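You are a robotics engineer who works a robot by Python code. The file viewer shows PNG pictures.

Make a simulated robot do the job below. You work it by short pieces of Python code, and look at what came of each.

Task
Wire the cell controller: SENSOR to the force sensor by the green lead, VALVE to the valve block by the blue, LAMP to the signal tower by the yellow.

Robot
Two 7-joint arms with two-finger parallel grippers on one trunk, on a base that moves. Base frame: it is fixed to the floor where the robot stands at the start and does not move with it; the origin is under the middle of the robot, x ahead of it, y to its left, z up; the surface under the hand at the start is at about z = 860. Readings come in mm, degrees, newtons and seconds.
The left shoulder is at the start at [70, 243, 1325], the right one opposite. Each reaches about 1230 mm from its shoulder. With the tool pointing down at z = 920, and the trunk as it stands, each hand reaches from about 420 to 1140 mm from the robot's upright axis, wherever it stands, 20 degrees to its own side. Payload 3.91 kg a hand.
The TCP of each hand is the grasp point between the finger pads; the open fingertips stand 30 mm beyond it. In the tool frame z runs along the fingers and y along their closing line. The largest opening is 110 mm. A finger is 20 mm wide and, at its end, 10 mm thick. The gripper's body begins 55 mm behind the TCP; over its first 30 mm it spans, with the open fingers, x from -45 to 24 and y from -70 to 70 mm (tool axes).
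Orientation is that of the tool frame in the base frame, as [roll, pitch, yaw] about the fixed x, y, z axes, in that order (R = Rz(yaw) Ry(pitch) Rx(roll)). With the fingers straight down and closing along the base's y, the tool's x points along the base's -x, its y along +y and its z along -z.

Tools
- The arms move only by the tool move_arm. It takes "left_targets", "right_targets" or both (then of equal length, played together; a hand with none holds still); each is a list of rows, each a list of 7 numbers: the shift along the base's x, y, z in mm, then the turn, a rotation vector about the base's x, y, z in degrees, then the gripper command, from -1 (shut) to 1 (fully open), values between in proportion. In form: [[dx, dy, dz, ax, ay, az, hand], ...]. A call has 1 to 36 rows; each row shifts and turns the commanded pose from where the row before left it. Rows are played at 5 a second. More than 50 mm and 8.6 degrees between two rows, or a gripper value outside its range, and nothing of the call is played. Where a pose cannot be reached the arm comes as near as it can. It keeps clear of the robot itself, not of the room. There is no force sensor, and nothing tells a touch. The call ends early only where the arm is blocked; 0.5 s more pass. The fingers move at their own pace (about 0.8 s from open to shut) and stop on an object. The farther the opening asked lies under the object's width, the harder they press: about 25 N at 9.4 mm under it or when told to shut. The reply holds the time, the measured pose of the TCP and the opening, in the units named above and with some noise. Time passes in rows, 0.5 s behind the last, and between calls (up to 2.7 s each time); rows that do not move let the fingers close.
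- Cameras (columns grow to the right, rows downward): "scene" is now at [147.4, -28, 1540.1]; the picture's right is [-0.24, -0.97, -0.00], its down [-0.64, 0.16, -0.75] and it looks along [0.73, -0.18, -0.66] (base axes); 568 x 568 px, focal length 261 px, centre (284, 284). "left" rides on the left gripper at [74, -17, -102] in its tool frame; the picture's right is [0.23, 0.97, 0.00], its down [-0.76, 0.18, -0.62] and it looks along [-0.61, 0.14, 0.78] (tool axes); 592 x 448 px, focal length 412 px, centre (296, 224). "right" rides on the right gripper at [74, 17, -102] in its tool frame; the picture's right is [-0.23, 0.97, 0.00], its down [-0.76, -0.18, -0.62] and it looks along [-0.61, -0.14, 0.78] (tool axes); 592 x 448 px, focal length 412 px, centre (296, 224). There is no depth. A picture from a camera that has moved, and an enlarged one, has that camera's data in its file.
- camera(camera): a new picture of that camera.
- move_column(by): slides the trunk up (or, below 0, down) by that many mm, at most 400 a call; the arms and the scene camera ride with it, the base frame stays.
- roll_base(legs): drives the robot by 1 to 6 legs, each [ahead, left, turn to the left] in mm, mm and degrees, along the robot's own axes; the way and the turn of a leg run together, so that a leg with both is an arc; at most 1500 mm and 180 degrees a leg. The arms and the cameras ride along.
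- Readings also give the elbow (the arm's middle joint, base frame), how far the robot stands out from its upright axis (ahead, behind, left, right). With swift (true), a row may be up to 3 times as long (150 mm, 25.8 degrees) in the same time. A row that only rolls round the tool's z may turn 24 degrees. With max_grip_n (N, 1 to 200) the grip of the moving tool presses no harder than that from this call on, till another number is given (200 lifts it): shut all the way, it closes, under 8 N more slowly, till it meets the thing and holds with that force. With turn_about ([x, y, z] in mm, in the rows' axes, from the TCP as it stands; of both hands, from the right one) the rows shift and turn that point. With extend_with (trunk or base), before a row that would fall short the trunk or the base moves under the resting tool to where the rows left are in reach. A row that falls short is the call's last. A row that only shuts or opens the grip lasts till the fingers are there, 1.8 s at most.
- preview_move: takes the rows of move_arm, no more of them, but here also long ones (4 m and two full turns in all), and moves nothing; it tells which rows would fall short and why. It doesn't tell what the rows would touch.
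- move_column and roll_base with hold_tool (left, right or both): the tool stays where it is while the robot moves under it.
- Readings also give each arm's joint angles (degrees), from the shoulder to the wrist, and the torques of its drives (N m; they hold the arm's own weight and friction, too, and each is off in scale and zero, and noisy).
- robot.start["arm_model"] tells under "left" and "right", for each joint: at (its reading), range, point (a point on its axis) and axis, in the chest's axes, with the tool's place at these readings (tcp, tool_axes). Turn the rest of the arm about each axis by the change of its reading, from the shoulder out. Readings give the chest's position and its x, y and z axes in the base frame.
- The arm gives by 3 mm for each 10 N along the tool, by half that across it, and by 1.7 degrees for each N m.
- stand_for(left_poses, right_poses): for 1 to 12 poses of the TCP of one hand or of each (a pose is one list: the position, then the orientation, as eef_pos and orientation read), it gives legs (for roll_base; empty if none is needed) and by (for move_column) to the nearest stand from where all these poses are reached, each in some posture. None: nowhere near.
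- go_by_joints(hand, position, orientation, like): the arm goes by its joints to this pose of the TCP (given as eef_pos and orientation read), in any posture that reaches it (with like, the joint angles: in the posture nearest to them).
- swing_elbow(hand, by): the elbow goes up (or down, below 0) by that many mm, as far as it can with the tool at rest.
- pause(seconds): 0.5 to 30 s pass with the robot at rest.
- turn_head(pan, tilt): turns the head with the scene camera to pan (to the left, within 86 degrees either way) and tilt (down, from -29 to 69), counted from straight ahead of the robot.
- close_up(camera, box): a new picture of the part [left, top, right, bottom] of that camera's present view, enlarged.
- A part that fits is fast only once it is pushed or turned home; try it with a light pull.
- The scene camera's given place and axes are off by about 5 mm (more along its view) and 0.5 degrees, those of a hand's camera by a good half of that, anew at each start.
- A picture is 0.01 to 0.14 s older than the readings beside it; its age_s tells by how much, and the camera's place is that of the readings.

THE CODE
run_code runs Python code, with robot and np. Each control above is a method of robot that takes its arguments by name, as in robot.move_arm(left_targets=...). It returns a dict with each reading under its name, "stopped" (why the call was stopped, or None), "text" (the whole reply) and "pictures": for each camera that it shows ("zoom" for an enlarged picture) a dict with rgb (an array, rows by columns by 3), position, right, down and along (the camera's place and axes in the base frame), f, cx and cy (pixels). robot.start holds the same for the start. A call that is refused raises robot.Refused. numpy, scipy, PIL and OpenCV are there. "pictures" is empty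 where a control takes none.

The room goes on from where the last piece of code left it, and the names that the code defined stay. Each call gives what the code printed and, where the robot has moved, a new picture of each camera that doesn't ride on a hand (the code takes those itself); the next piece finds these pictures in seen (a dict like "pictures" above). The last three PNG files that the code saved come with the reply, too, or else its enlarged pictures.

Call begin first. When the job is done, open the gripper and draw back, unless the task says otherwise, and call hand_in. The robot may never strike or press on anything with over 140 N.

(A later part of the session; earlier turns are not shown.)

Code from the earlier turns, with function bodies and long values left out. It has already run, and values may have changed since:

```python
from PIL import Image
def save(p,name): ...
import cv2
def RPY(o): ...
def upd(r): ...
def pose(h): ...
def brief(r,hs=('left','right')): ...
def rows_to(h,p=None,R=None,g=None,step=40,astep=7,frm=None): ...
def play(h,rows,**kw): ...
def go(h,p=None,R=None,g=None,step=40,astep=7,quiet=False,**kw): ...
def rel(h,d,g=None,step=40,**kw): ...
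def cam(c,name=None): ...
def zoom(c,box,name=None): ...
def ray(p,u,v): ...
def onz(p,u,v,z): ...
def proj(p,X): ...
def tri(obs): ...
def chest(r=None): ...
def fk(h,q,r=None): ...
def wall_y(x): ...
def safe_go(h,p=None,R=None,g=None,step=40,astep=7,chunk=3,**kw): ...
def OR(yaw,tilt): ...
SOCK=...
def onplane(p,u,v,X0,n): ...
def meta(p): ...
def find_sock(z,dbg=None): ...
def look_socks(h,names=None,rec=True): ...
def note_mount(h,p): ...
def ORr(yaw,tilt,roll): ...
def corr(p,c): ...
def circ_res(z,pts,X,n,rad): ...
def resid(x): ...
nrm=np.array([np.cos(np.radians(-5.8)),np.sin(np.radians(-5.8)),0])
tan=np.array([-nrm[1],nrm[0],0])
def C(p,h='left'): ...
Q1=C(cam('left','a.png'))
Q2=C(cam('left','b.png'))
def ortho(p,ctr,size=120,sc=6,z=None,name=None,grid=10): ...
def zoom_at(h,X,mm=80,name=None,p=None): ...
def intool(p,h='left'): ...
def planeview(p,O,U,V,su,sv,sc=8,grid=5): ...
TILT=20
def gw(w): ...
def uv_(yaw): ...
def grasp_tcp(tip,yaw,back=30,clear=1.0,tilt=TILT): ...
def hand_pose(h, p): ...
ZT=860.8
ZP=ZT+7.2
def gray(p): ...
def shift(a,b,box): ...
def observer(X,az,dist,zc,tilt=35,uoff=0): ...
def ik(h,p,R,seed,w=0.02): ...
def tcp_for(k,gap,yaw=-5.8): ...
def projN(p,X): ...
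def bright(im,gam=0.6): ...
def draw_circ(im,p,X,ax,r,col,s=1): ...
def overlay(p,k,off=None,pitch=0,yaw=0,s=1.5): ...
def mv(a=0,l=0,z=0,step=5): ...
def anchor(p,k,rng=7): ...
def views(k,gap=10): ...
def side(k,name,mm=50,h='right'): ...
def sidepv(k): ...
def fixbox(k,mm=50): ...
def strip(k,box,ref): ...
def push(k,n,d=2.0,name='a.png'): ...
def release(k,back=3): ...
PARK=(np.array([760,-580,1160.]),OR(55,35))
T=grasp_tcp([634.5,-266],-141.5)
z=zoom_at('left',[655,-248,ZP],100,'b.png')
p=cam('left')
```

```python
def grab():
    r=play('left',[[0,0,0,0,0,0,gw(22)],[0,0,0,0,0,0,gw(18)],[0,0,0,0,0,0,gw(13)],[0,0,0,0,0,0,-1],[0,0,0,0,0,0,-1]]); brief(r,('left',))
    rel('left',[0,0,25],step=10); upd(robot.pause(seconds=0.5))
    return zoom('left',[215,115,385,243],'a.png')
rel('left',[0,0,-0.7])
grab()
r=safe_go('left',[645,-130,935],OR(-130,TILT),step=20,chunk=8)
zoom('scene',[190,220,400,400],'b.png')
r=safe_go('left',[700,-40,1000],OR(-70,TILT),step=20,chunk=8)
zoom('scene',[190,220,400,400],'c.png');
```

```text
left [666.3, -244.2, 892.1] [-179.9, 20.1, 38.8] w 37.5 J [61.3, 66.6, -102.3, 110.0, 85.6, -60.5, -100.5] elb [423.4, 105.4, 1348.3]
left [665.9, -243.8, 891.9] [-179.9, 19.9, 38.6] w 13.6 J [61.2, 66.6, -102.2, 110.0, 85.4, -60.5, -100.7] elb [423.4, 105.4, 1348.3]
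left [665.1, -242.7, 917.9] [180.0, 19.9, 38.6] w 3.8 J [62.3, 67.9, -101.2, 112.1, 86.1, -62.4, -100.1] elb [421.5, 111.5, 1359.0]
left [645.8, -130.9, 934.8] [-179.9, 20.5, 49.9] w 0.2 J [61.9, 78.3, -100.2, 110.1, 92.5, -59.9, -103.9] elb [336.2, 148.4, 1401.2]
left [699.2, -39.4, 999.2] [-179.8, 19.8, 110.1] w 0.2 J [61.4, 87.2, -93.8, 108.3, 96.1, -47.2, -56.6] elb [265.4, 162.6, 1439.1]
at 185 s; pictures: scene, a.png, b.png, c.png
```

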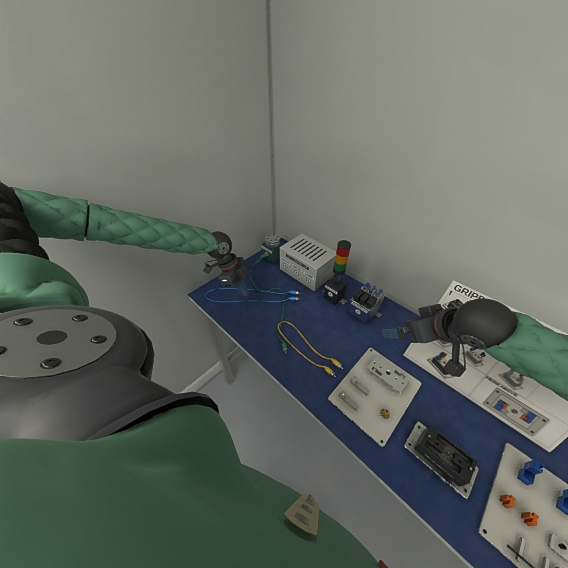

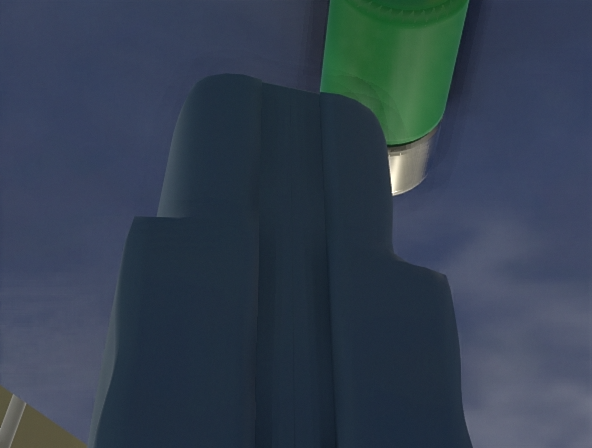

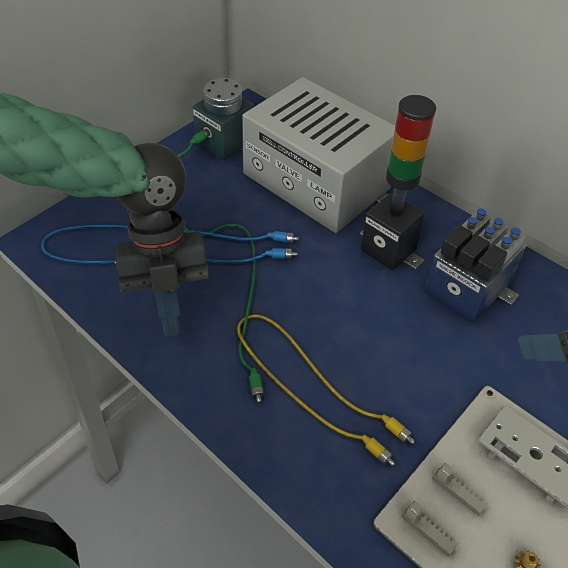

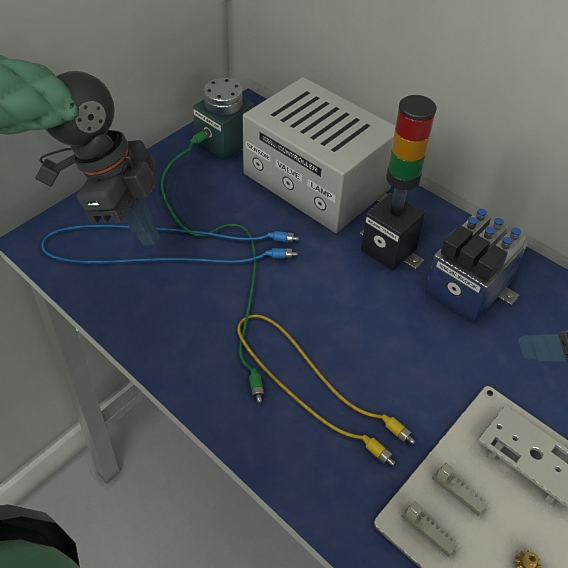

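```python
zs=C(zoom('scene',[250,225,395,325],'a.png'),'scene')
r=safe_go('left',[790,-220,1060],OR(-5.8,40),g=1,chunk=8); upd(robot.pause(seconds=0.6))
V1=C(cam('left')); Image.fromarray(cv2.resize(V1['rgb'],None,fx=2,fy=2,interpolation=cv2.INTER_CUBIC)).save('b.png')
V2=C(cam('right'),'right'); Image.fromarray(cv2.resize(V2['rgb'],None,fx=2,fy=2,interpolation=cv2.INTER_CUBIC)).save('c.png')
```

```text
left [791.3, -221.0, 1059.3] [179.8, 40.0, 173.8] w 110.2 J [60.0, 76.2, -90.4, 125.2, 26.4, -48.2, 68.3] elb [352.2, 142.5, 1389.1]
at 189 s; pictures: scene, a.png, b.png, c.png
```

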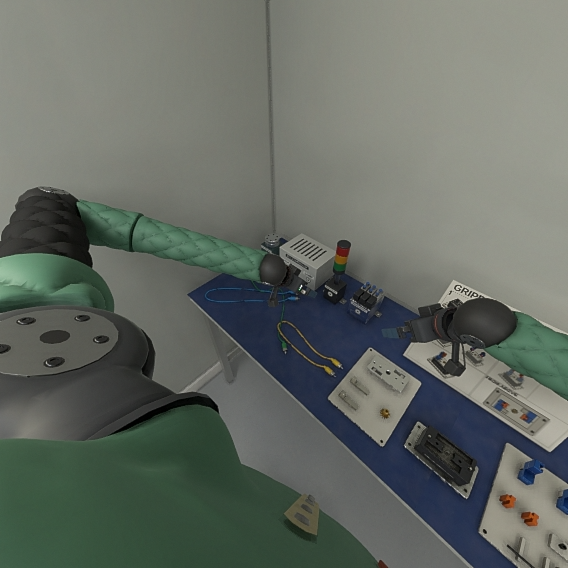

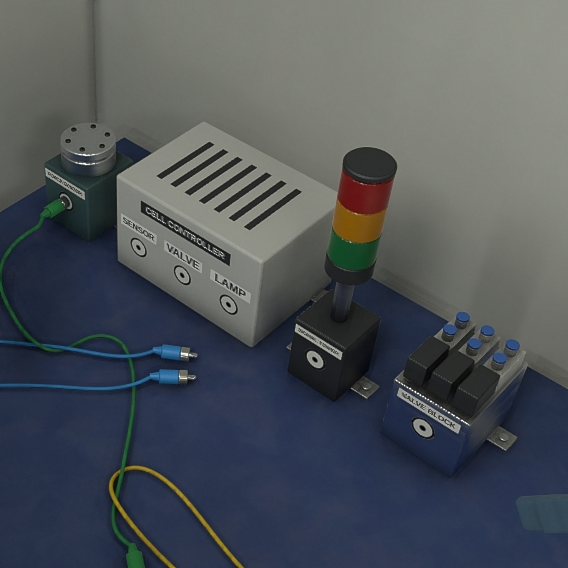

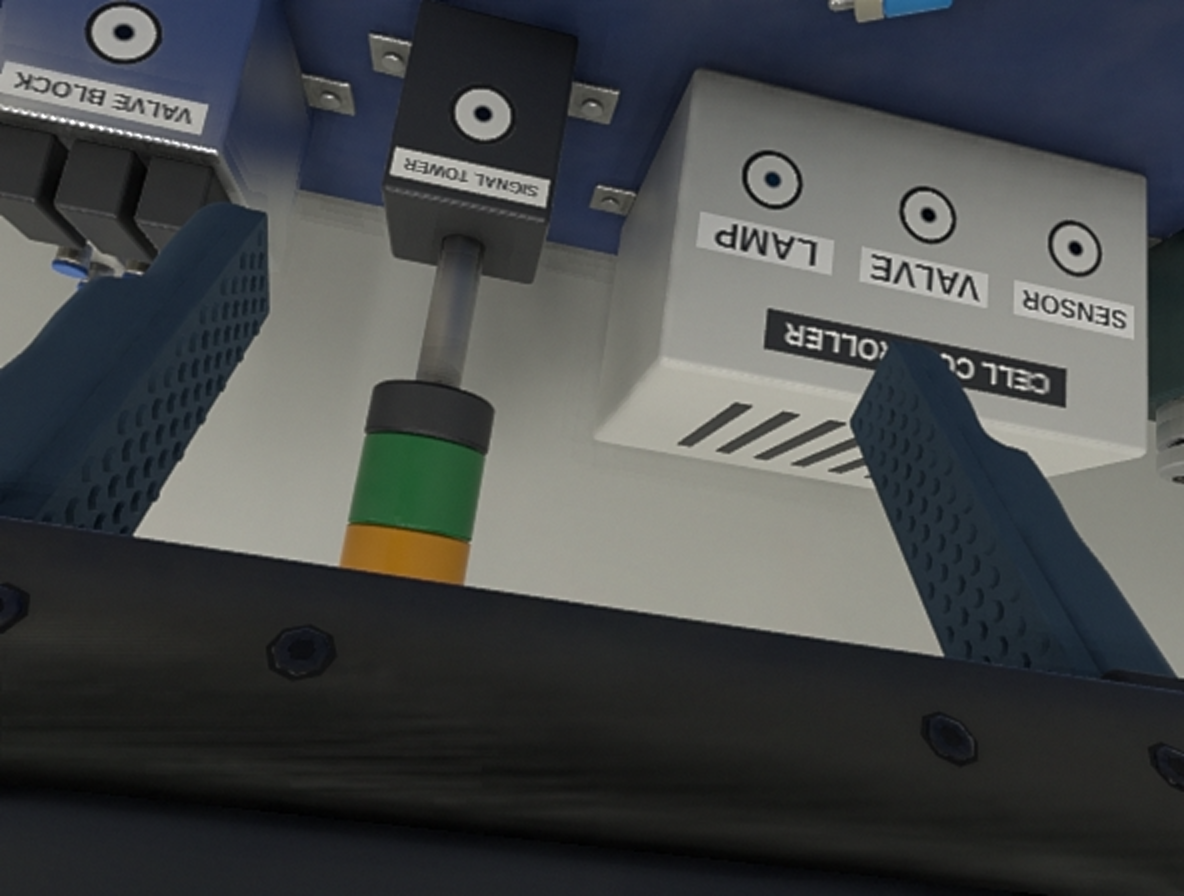

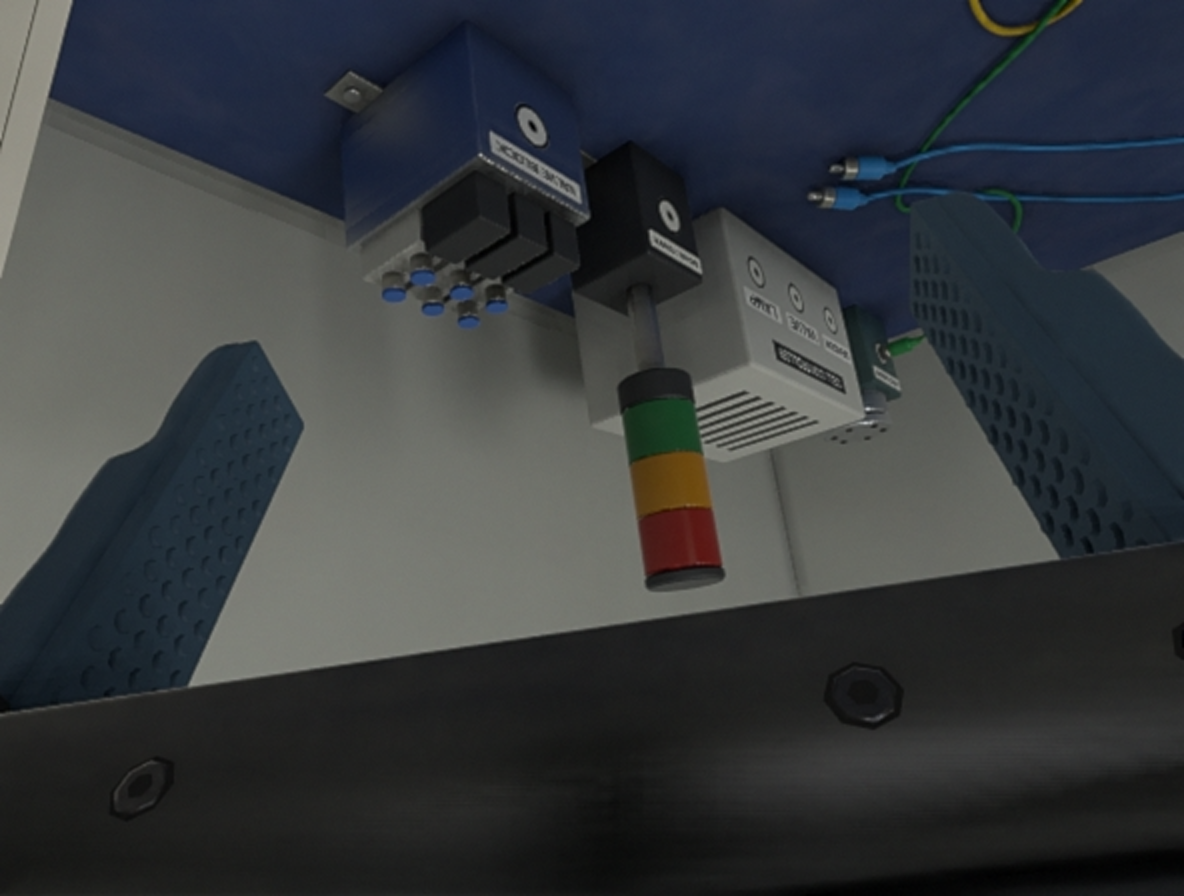

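```python
def loc(X,k): d=X-SOCK[k]; return np.array([d@nrm,d@tan,d[2]])
print('ctrl top',loc(onplane(V1,664/2,360/2,SOCK['LAMP'],nrm),'LAMP'),loc(onplane(V1,1144/2,455/2,SOCK['LAMP'],nrm),'LAMP'))
print('tower base top',loc(onplane(V1,386/2,190/2,SOCK['TOWER'],nrm),'TOWER'),loc(onplane(V1,549/2,222/2,SOCK['TOWER'],nrm),'TOWER'))
b1=onplane(V1,386/2,190/2,SOCK['TOWER'],nrm)
print('tower base back',loc(onz(V1,394/2,256/2,b1[2]),'TOWER'),loc(onz(V1,531/2,283/2,b1[2]),'TOWER'))
for d in (30,35):
    print('lights',[loc(onplane(V1,u/2,v/2,SOCK['TOWER']+d*nrm,nrm),'TOWER') for u,v in [(372,390),(494,408),(342,565),(467,580)]])
print('VB top',loc(onplane(V1,218/2,160/2,SOCK['VB'],nrm),'VB'),loc(onplane(V1,130/2,215/2,SOCK['VB']+5*nrm,nrm),'VB'))
r=safe_go('left',[640,-260,1000],OR(0,-25),g=gw(60),chunk=8); upd(robot.pause(seconds=0.6))
cam('left','a.png')
z=zoom_at('left',[660,-265,ZP],100,'b.png')
ortho(z,[660,-265],name='c.png');
```

```text
ctrl top [ -0.   -34.6   82.61] [ -0.   169.52  85.  ]
tower base top [  0.   -29.02  38.74] [ 0.   31.93 38.11]
tower base back [ 59.59 -29.83  38.74] [59.89 31.04 38.74]
lights [array([ 30.  , -23.98, 107.08]), array([ 30.  ,  23.4 , 105.88]), array([ 30.  , -22.31, 174.7 ]), array([ 30.  ,  23.92, 173.67])]
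lights [array([ 35.  , -24.64, 105.87]), array([ 35.  ,  23.47, 104.65]), array([ 35.  , -22.95, 174.55]), array([ 35.  ,  24.01, 173.51])]
VB top [-0.   43.03 41.27] [ 5.   17.38 66.07]
left [640.6, -259.6, 1000.1] [179.8, -25.3, -179.8] w 60.1 J [63.7, 67.0, -95.3, 118.9, 86.2, -84.6, 52.4] elb [426.5, 107.4, 1363.3]
at 193 s; pictures: scene, a.png, b.png, c.png
```

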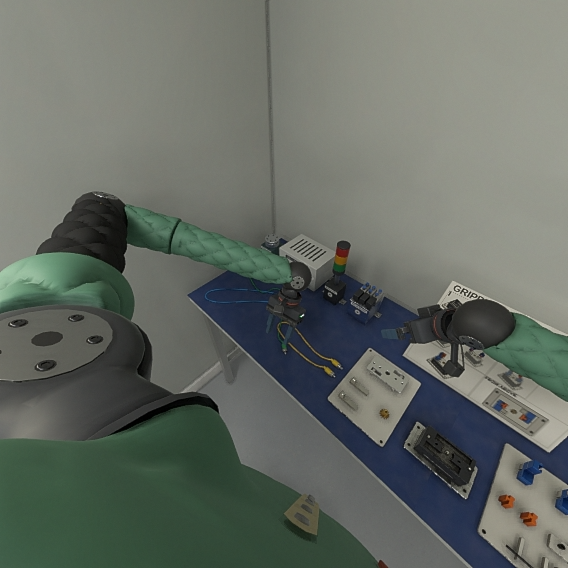

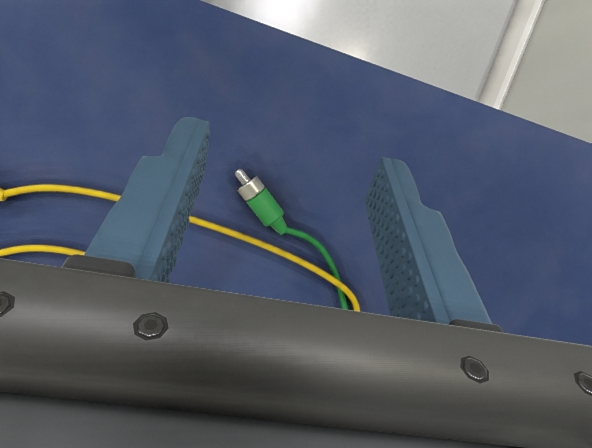

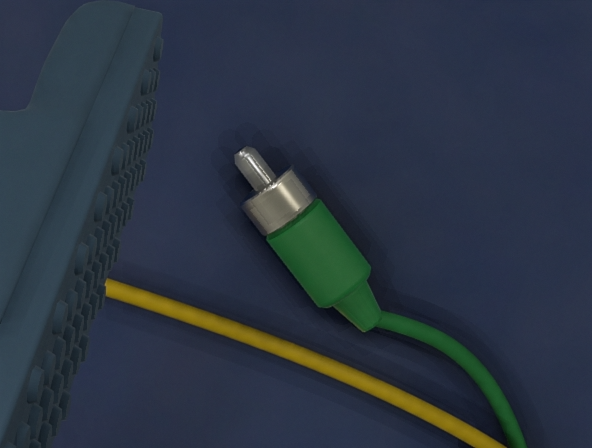

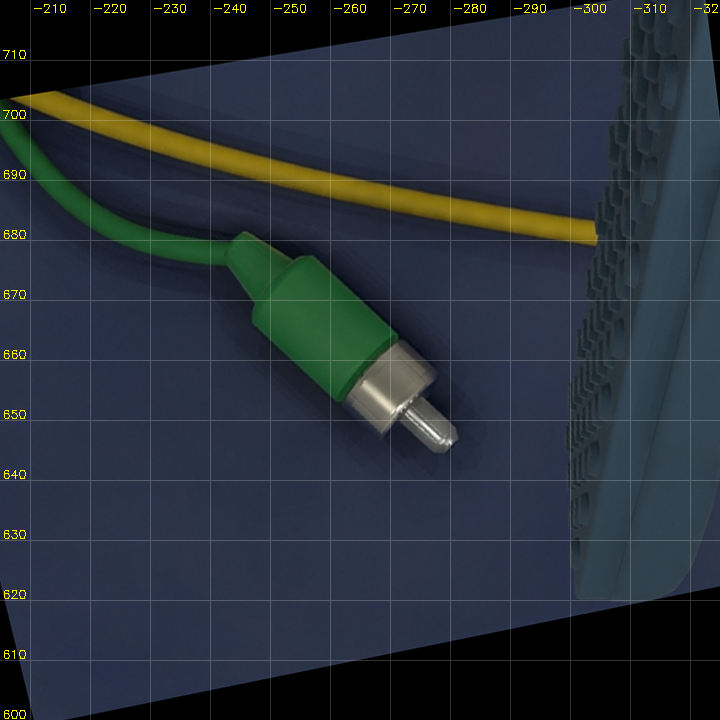

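```python
TILT=15
T=grasp_tcp([645.7+1.7,-280.3-2.2],-132.5,back=17,tilt=TILT,clear=0); print(T)
r=safe_go('left',[650,-255,1000],OR(-66,0),g=gw(25),chunk=8)
r=safe_go('left',T+[0,0,80],OR(-132.5,TILT),chunk=8)
r=safe_go('left',T+[0,0,20],OR(-132.5,TILT),step=20); upd(robot.pause(seconds=0.6))
p=cam('left','a.png'); cur=hand_pose('left',p)[0]; print(cur)
def midline(name='b.png',dz=0):
    z=intool(zoom('left',[190,40,420,214])); t=np.radians(TILT)
    fw=np.array([-np.cos(t),0,np.sin(t)]); dn=np.array([np.sin(t),0,np.cos(t)])
    O=dn*(30*np.cos(t)+10*np.sin(t)-7.4+dz)
    Image.fromarray(planeview(z,O,[0,-1,0],-fw,(-35,35),(-45,35),sc=9)).save(name)
midline(dz=cur[2]-T[2])
zoom_at('scene',[660,-265,ZP+10],100,'c.png');
```

```text
[ 663.3  -265.15  892.37]
left [650.1, -255.2, 1000.3] [-180.0, 0.1, 114.2] w 24.8 J [64.1, 72.6, -98.1, 127.7, 62.1, -69.6, -4.9] elb [385.9, 131.0, 1386.1]
left [662.4, -264.5, 972.9] [179.8, 15.1, 47.1] w 24.8 J [66.4, 70.3, -101.6, 119.7, 80.6, -62.6, -84.1] elb [405.7, 120.3, 1381.1]
left [665.0, -265.5, 911.8] [179.7, 15.2, 47.5] w 24.8 J [62.0, 67.2, -102.3, 114.7, 78.1, -58.4, -84.6] elb [422.6, 109.5, 1355.8]
[ 664.53 -264.87  912.35]
at 202 s; pictures: scene, a.png, b.png, c.png
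```

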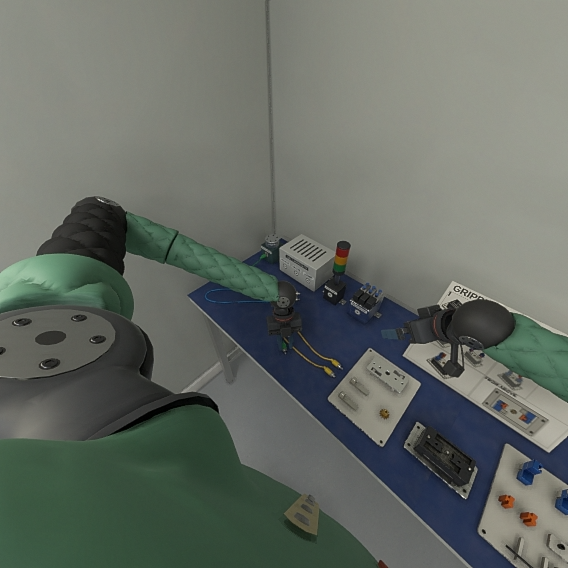

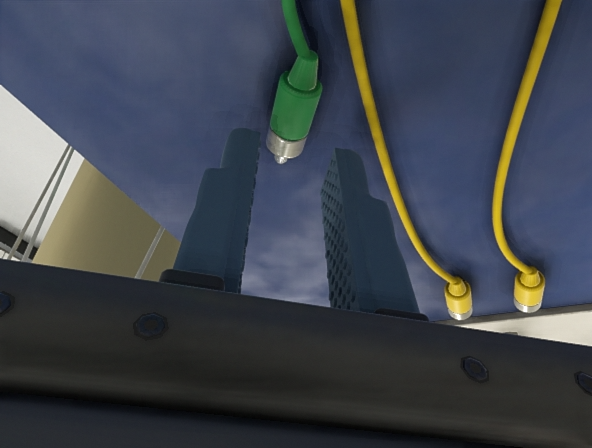

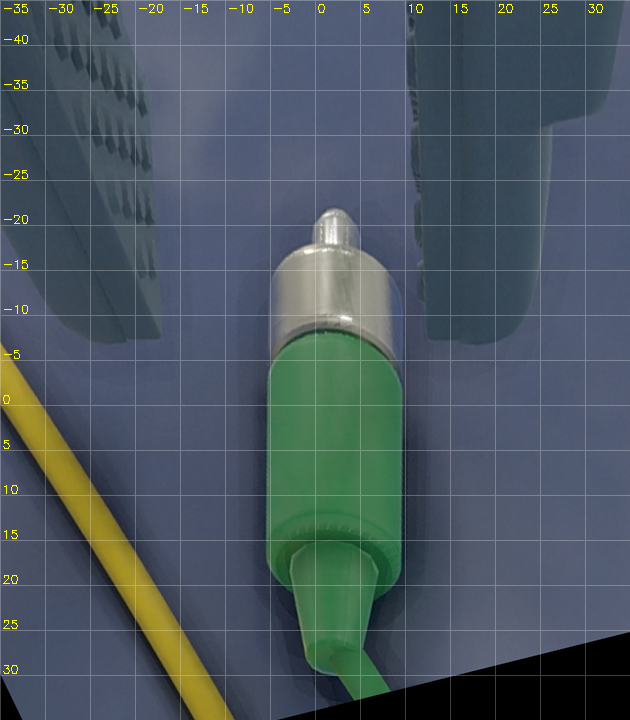

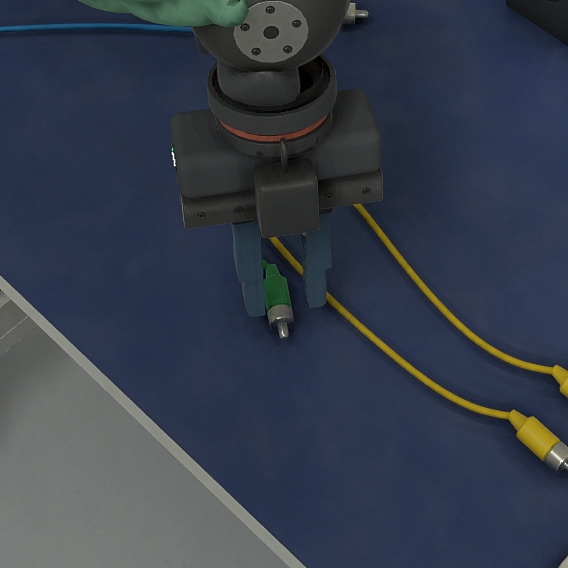

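```python
ty=pose('left')[1].apply([0,1,0])
rel('left',-2.0*ty+[0,0,-10],step=10); rel('left',[0,0,-10.3],step=5)
r=play('left',[[0,0,0,0,0,0,gw(18)],[0,0,0,0,0,0,gw(13)],[0,0,0,0,0,0,gw(9)],[0,0,0,0,0,0,gw(9)]]); brief(r,('left',))
zoom('left',[215,115,385,243],'a.png')
rel('left',[0,0,3]); 
r=go('left',[645,-170,896],OR(-132.5,TILT),step=12)
zoom('left',[215,115,385,243],'b.png')
zoom('scene',[190,220,400,400],'c.png');
```

```text
left [663.3, -263.8, 902.8] [179.7, 15.2, 47.5] w 24.8 J [61.3, 66.8, -102.5, 114.1, 77.7, -57.8, -84.7] elb [423.0, 107.0, 1353.1]
left [663.4, -265.0, 892.3] [179.7, 15.2, 47.5] w 24.8 J [61.7, 66.2, -104.0, 113.2, 77.5, -56.6, -84.8] elb [426.8, 104.8, 1349.9]
left [663.3, -264.5, 891.9] [-179.8, 14.9, 47.7] w 14.1 J [61.7, 66.1, -104.0, 113.2, 77.2, -57.0, -84.3] elb [430.3, 104.3, 1350.0]
left [662.4, -264.0, 894.7] [-179.8, 14.9, 47.6] w 14.1 J [61.9, 66.3, -103.9, 113.5, 77.3, -57.2, -84.4] elb [431.1, 105.6, 1349.6]
left [644.4, -169.5, 895.0] [-180.0, 15.1, 47.7] w 14.1 J [60.3, 74.0, -102.7, 111.3, 81.5, -56.0, -95.9] elb [369.2, 133.1, 1380.1]
at 208 s; pictures: scene, a.png, b.png, c.png
```

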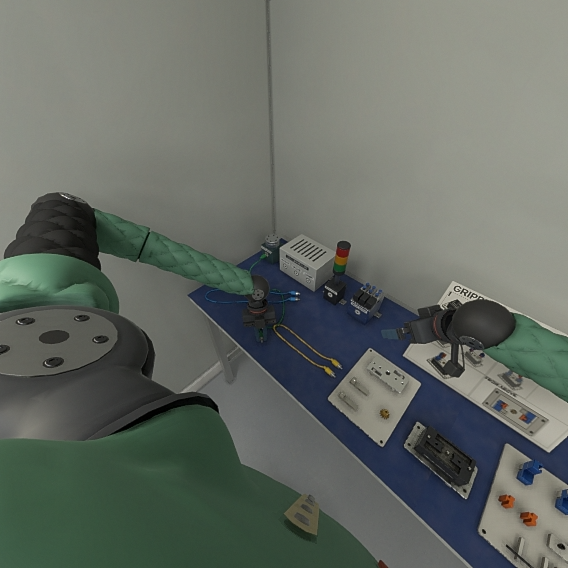

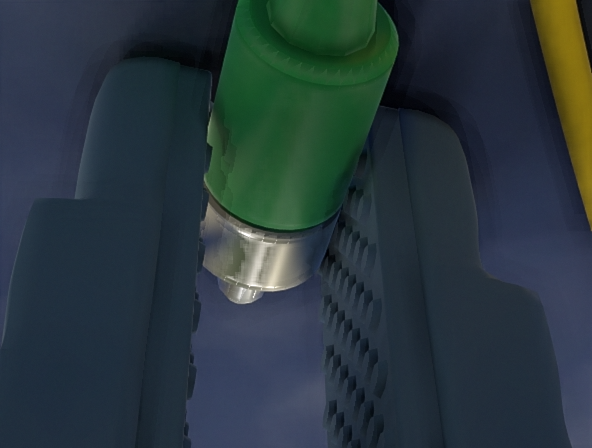

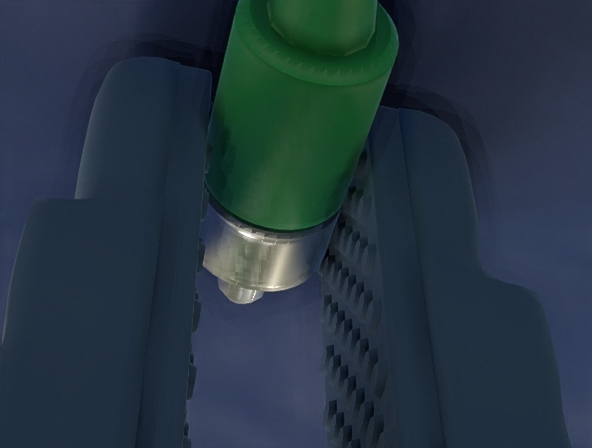

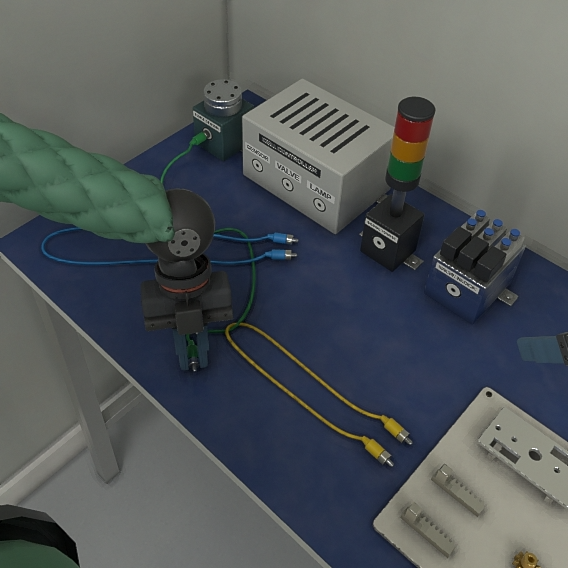

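```python
r=go('left',[635,-60,897],OR(-150,TILT),step=12)
zoom('left',[215,115,385,243],'a.png')
cam('left','b.png')
zoom('scene',[190,220,400,400],'c.png');
```

```text
left [634.2, -59.6, 898.2] [179.7, 15.2, 30.0] w 14.1 J [61.1, 79.0, -103.1, 105.5, 86.0, -59.7, -125.0] elb [328.2, 151.1, 1403.2]
at 210 s; pictures: scene, a.png, b.png, c.png
```

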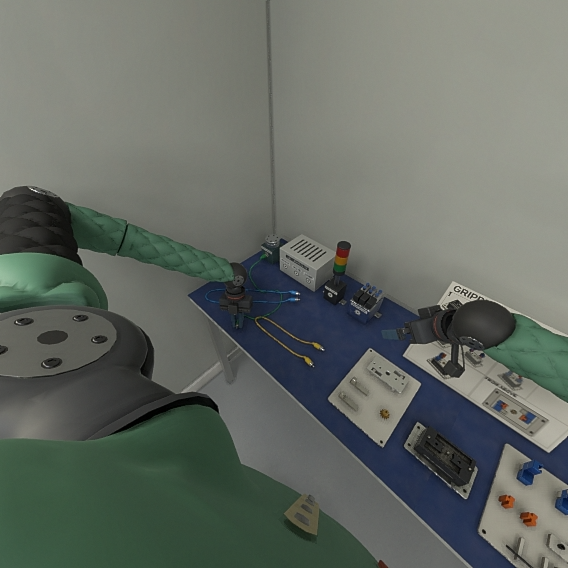

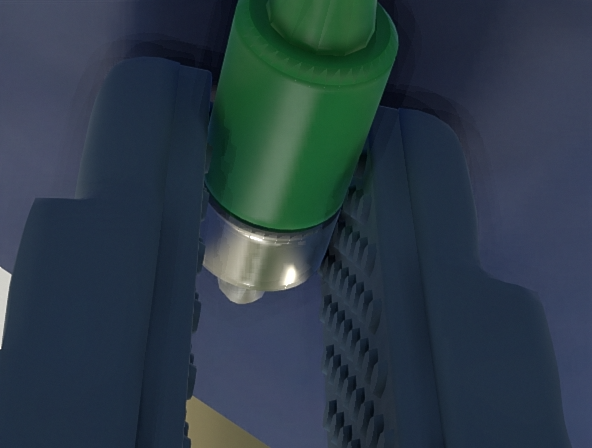

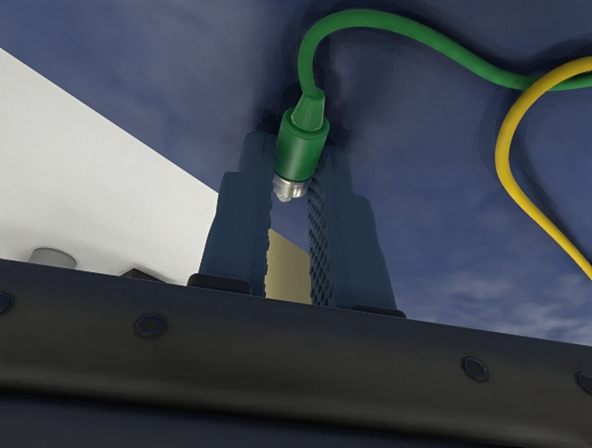

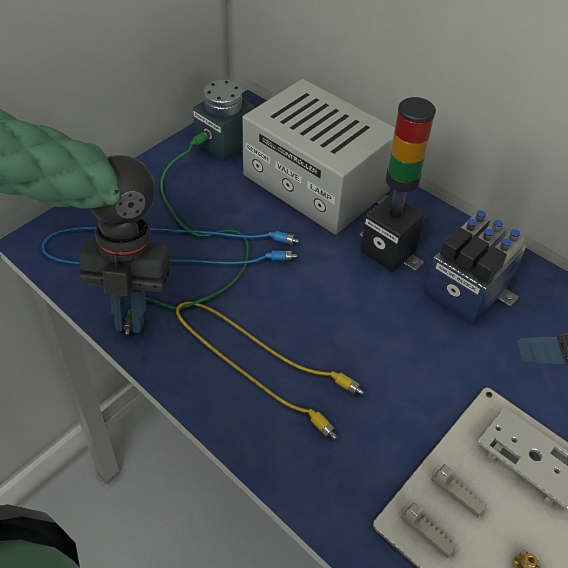

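```python
def big(p,name,s=1.6,g=0.8): Image.fromarray(cv2.resize(bright(p['rgb'],g),None,fx=s,fy=s,interpolation=cv2.INTER_CUBIC)).save(name)
big(zoom('scene',[230,268,325,363]),'a.png',1.8)
Image.fromarray(np.hstack([cv2.resize(Q1['rgb'][150:270,290:400],None,fx=5,fy=5,interpolation=cv2.INTER_CUBIC),cv2.resize(Q2['rgb'][120:240,480:590],None,fx=5,fy=5,interpolation=cv2.INTER_CUBIC)])).save('b.png')
big(zoom('left',[440,20,592,135]),'c.png',1.2)
```

```text
at 210 s; pictures: a.png, b.png, c.png
```

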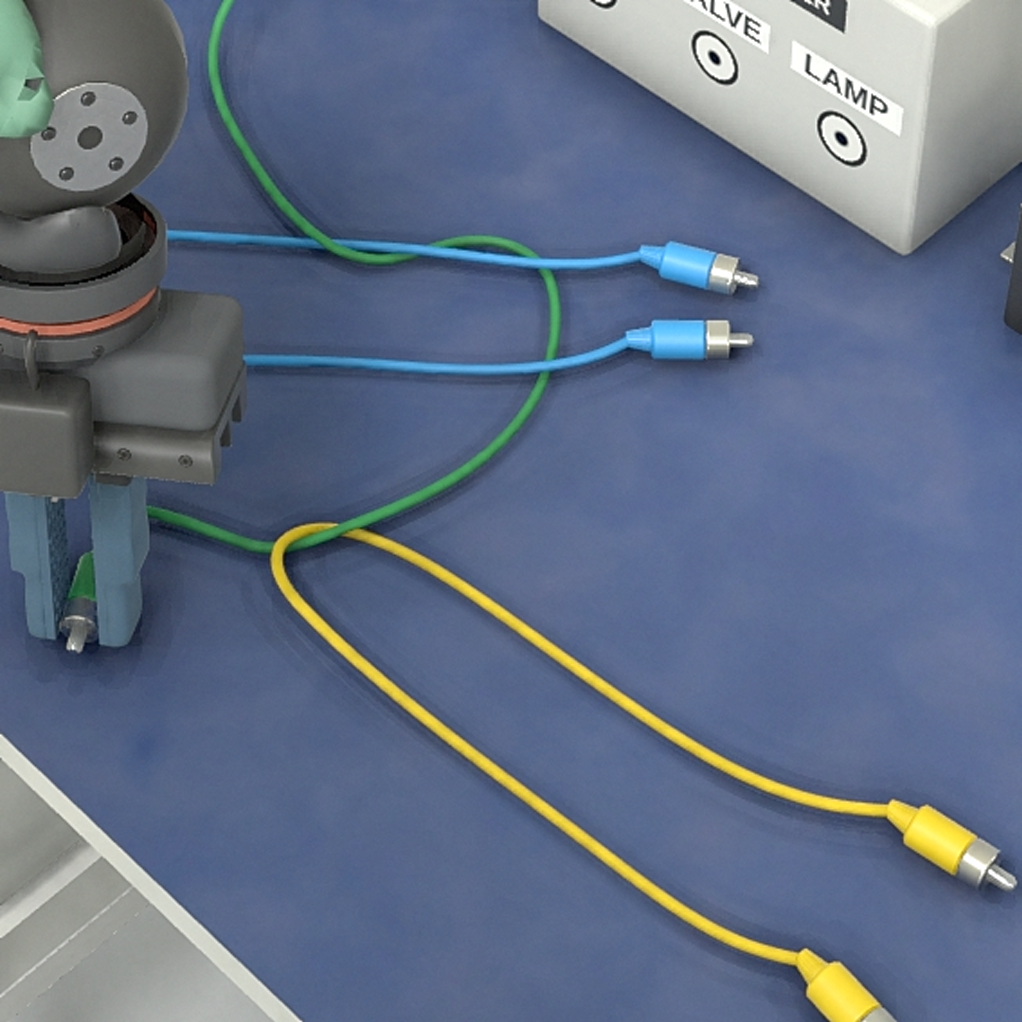

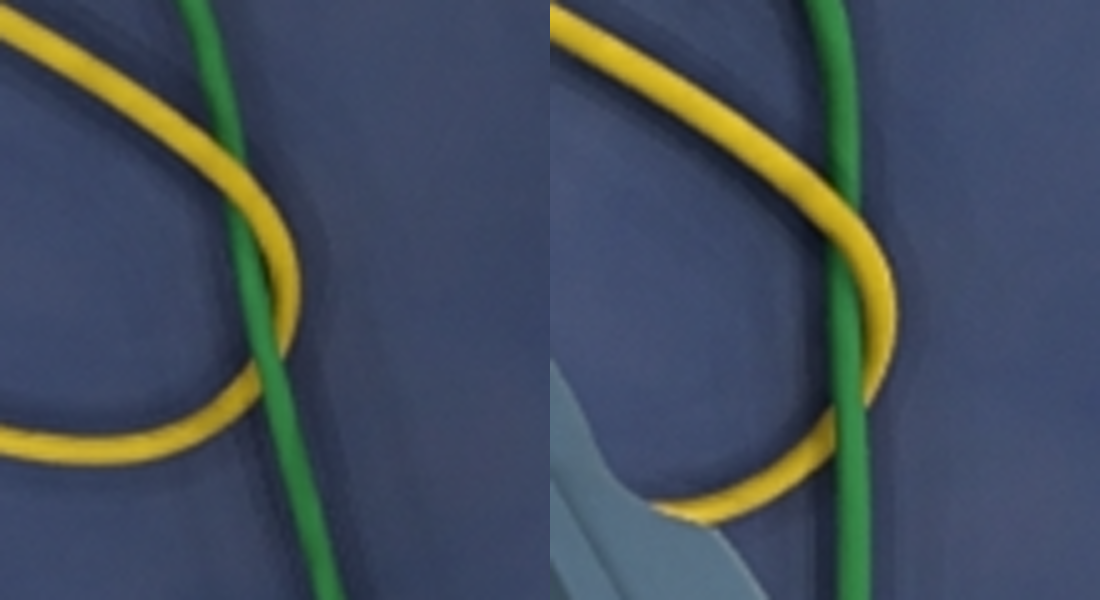

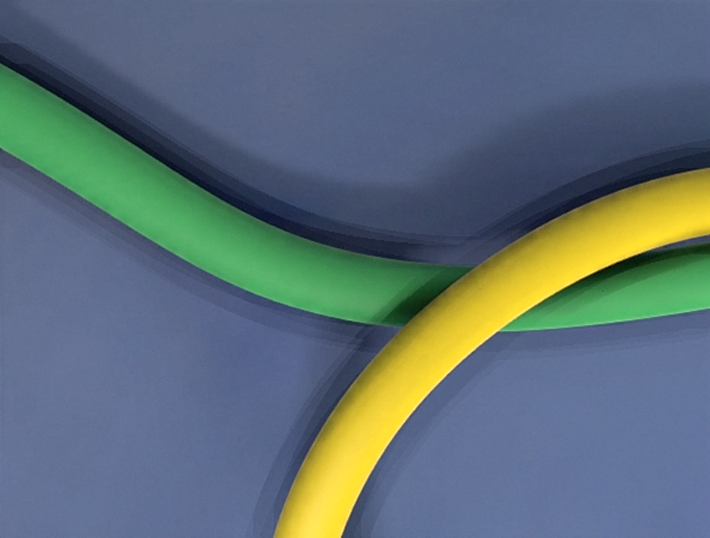

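```python
r=go('left',[618,-140,897],OR(-160,TILT),step=12)
big(zoom('scene',[215,255,345,385]),'a.png',1.5)
cam('left','b.png');
```

```text
left [617.8, -141.7, 897.4] [-179.9, 14.7, 19.7] w 14.1 J [62.4, 75.4, -105.6, 112.6, 78.3, -61.7, -121.4] elb [358.8, 138.9, 1389.3]
at 212 s; pictures: scene, a.png, b.png
```

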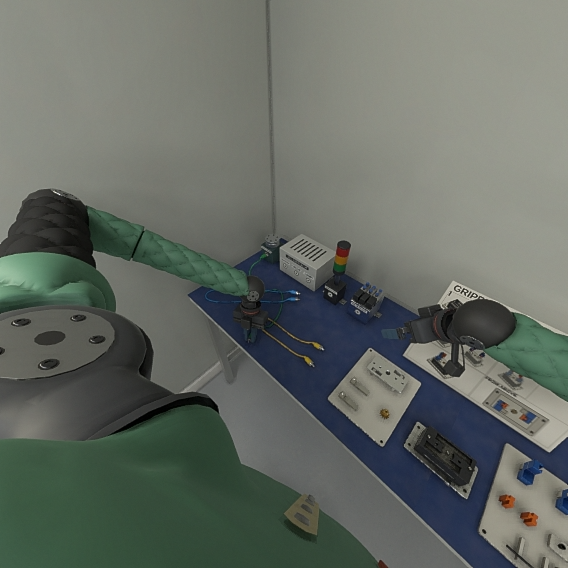

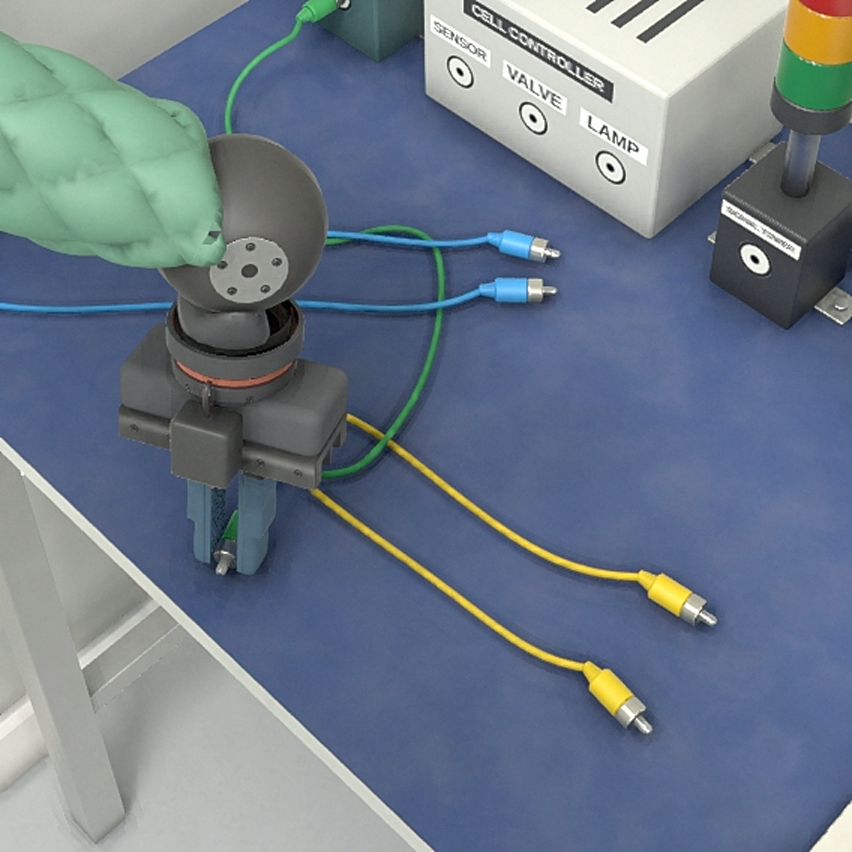

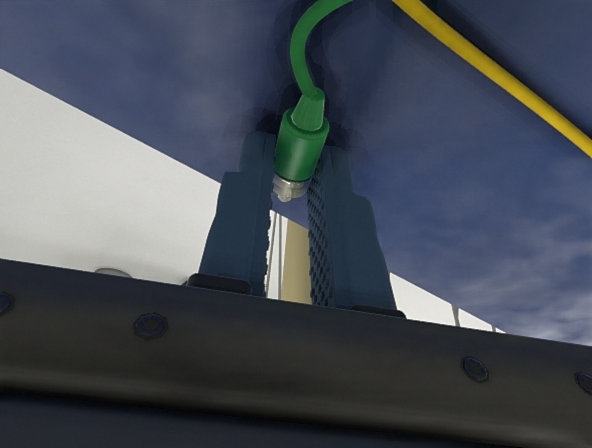

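```python
r=go('left',[632,-160,896],OR(-150,TILT),step=8)
rel('left',[0,0,-3.5],step=2)
play('left',[[0,0,0,0,0,0,gw(17)],[0,0,0,0,0,0,gw(22)],[0,0,0,0,0,0,gw(28)]]); robot.pause(seconds=1)
cam('left','a.png')
rel('left',[0,0,90],step=15)
r=safe_go('left',[660,-260,1060],OR(0,-25),g=1,chunk=10); upd(robot.pause(seconds=0.6))
Q3=C(cam('left','b.png'))
ortho(Q3,[690,-240],size=300,sc=3,name='c.png',grid=20);
```

```text
left [632.3, -159.2, 895.9] [-179.8, 15.0, 30.4] w 14.1 J [61.5, 73.9, -104.2, 111.7, 80.1, -60.0, -111.5] elb [369.0, 134.5, 1380.9]
left [632.8, -160.5, 891.0] [-179.8, 15.0, 30.4] w 14.1 J [61.3, 73.7, -104.2, 111.4, 80.0, -59.8, -111.6] elb [370.1, 133.7, 1378.0]
left [633.5, -159.1, 982.9] [180.0, 15.2, 30.3] w 28.2 J [66.1, 78.9, -101.1, 118.1, 83.3, -67.0, -111.3] elb [337.4, 146.7, 1416.3]
left [660.8, -261.8, 1059.3] [-180.0, -25.1, 179.9] w 110.2 J [70.6, 67.8, -96.1, 120.6, 90.9, -87.9, 52.6] elb [435.7, 111.7, 1390.8]
at 224 s; pictures: scene, a.png, b.png, c.png
```

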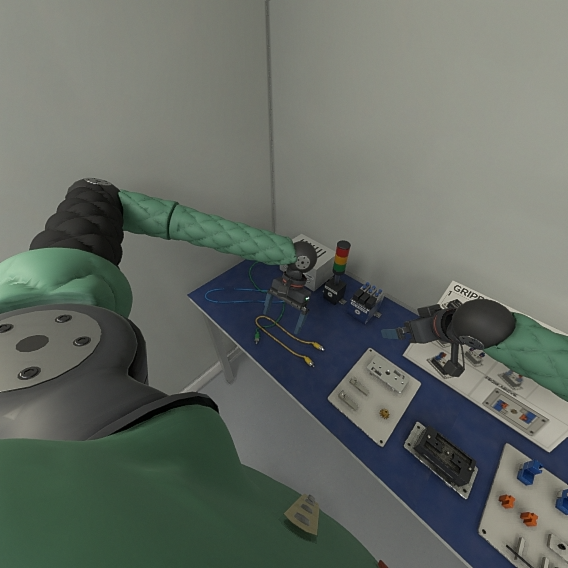

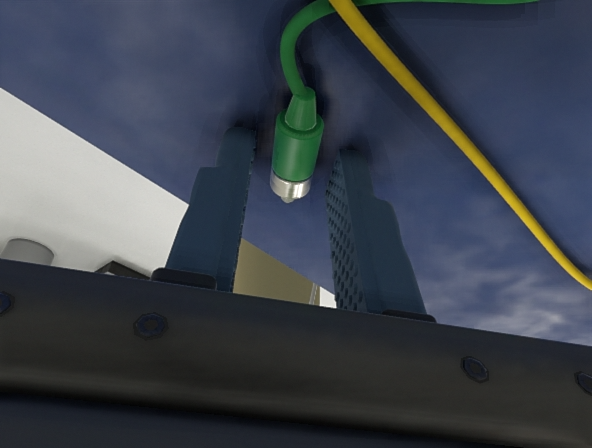

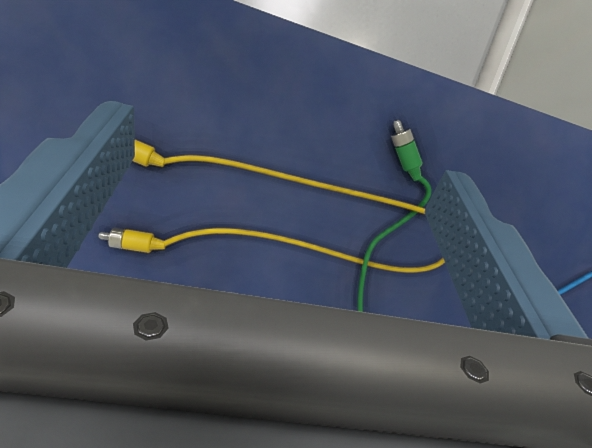

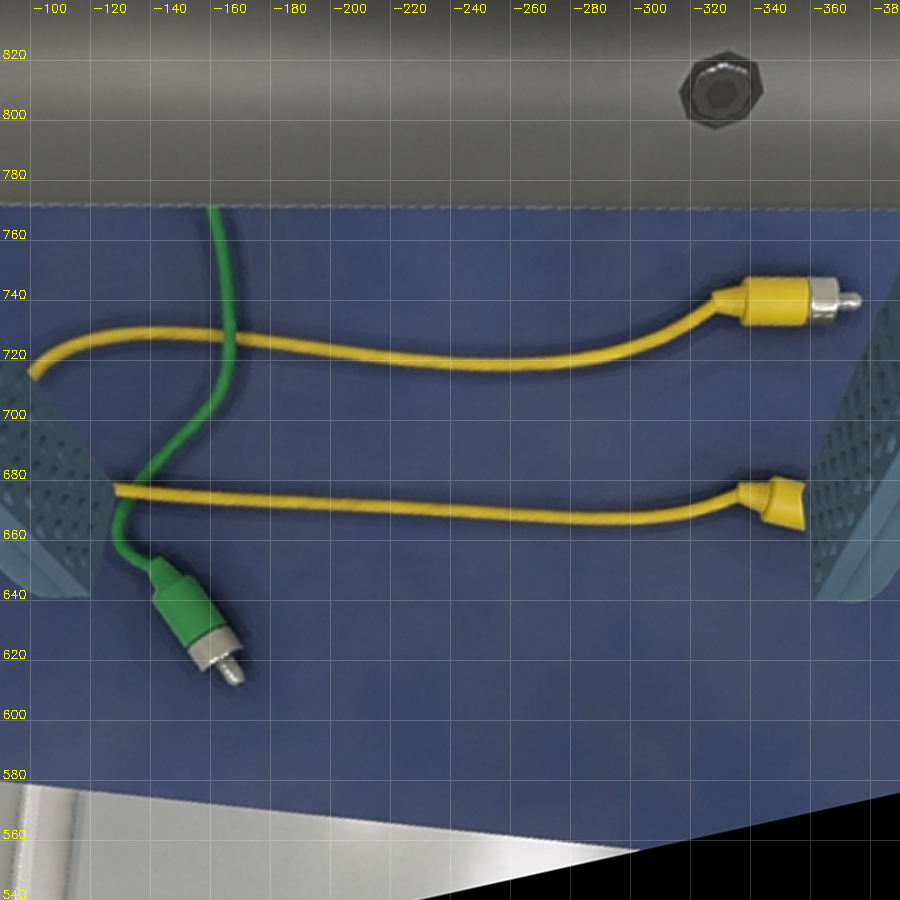

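```python
zs=C(zoom('scene',[185,240,345,400]),'scene')
print(onplane(zs,*proj(zs,SOCK['SENSOR']),SOCK['SENSOR'],nrm))
ortho(zs,[780,-80],size=680,sc=1.4,z=863,name='a.png',grid=50)
r=safe_go('left',[645,-370,1000],OR(0,-25),chunk=10); upd(robot.pause(seconds=0.6))
z=zoom_at('left',[690,-360,ZP],140)
ortho(z,[690,-360],size=140,sc=5,name='b.png');
```

```text
[978.59 -19.14 905.06]
left [644.4, -369.3, 999.6] [-180.0, -25.2, -179.8] w 110.2 J [66.9, 56.6, -99.1, 120.1, 86.9, -82.8, 63.8] elb [511.4, 57.0, 1342.2]
at 226 s; pictures: scene, a.png, b.png
```

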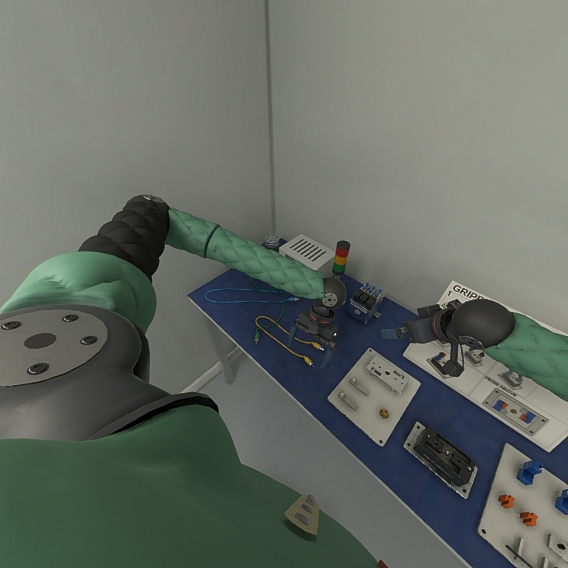

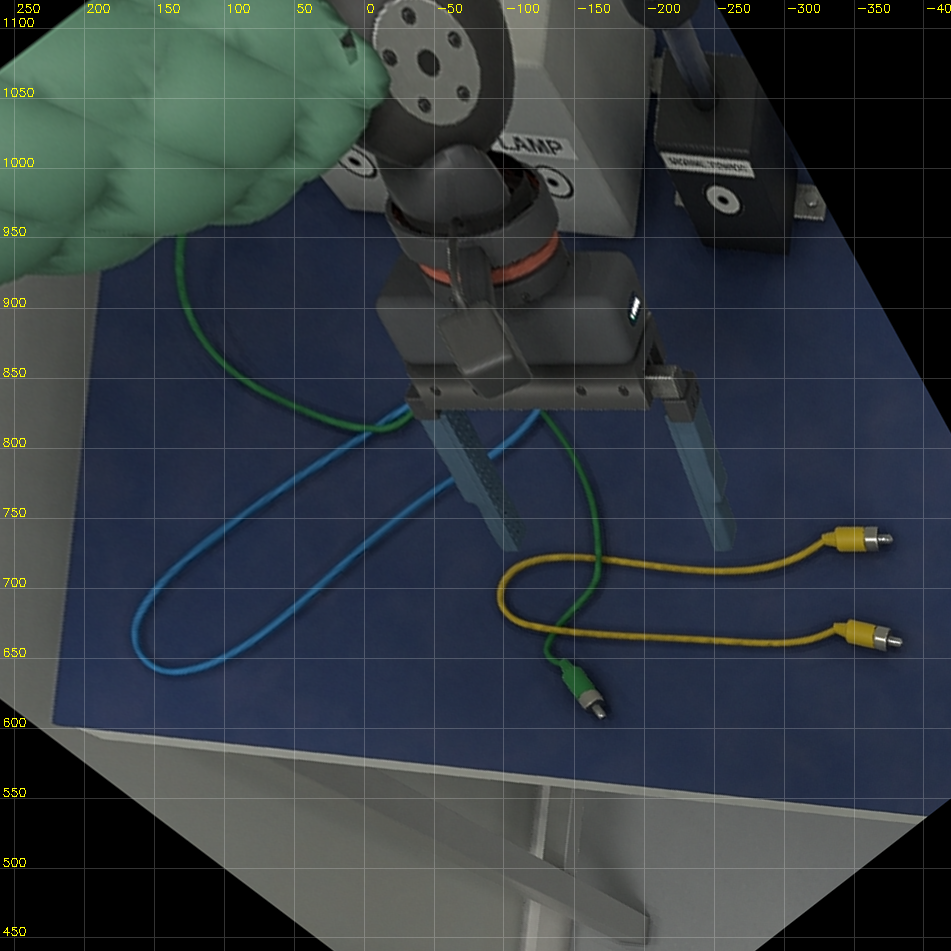

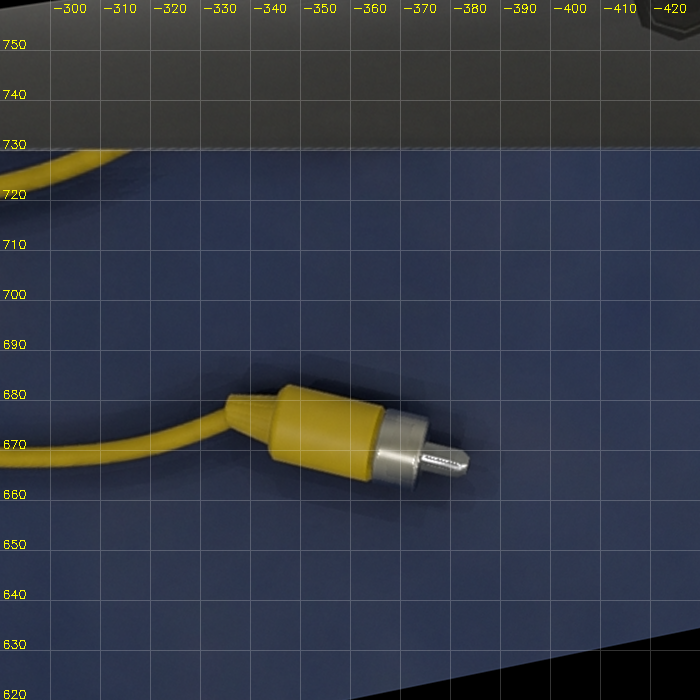

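```python
yawY=np.degrees(np.arctan2(-383.7+335.5,667.3-678)); print(yawY)
gp=np.array([667.3,-383.7,0])-26*uv_(yawY); gp[2]=ZT+30.3
r=safe_go('left',gp+[0,0,90],OR(yawY+180,0),g=gw(36),chunk=10)
r=safe_go('left',gp+[0,0,25],OR(yawY+180,0),step=20); upd(robot.pause(seconds=0.6))
def midline(name='b.png',dz=0,tilt=None):
    z=intool(zoom('left',[180,20,430,209])); t=np.radians(TILT if tilt is None else tilt)
    fw=np.array([-np.cos(t),0,np.sin(t)]); dn=np.array([np.sin(t),0,np.cos(t)])
    O=dn*(30*np.cos(t)+10*np.sin(t)-7.4+dz)
    Image.fromarray(planeview(z,O,[0,-1,0],-fw,(-35,35),(-45,35),sc=9)).save(name)
p=cam('left','a.png'); cur=hand_pose('left',p)[0]; print(cur,gp)
midline(dz=cur[2]-gp[2],tilt=0)
```

```text
-102.51622076306383
left [673.9, -358.6, 980.2] [179.9, -0.2, -102.3] w 35.6 J [60.7, 60.4, -94.8, 125.6, 59.5, -74.6, 147.6] elb [470.6, 76.0, 1327.7]
left [671.9, -357.6, 915.7] [-179.9, 0.2, -102.9] w 35.6 J [57.0, 58.2, -97.0, 120.9, 54.8, -70.5, 147.2] elb [472.6, 64.3, 1300.5]
[ 672.27 -357.83  916.49] [ 672.93 -358.32  891.1 ]
at 231 s; pictures: scene, a.png, b.png
```

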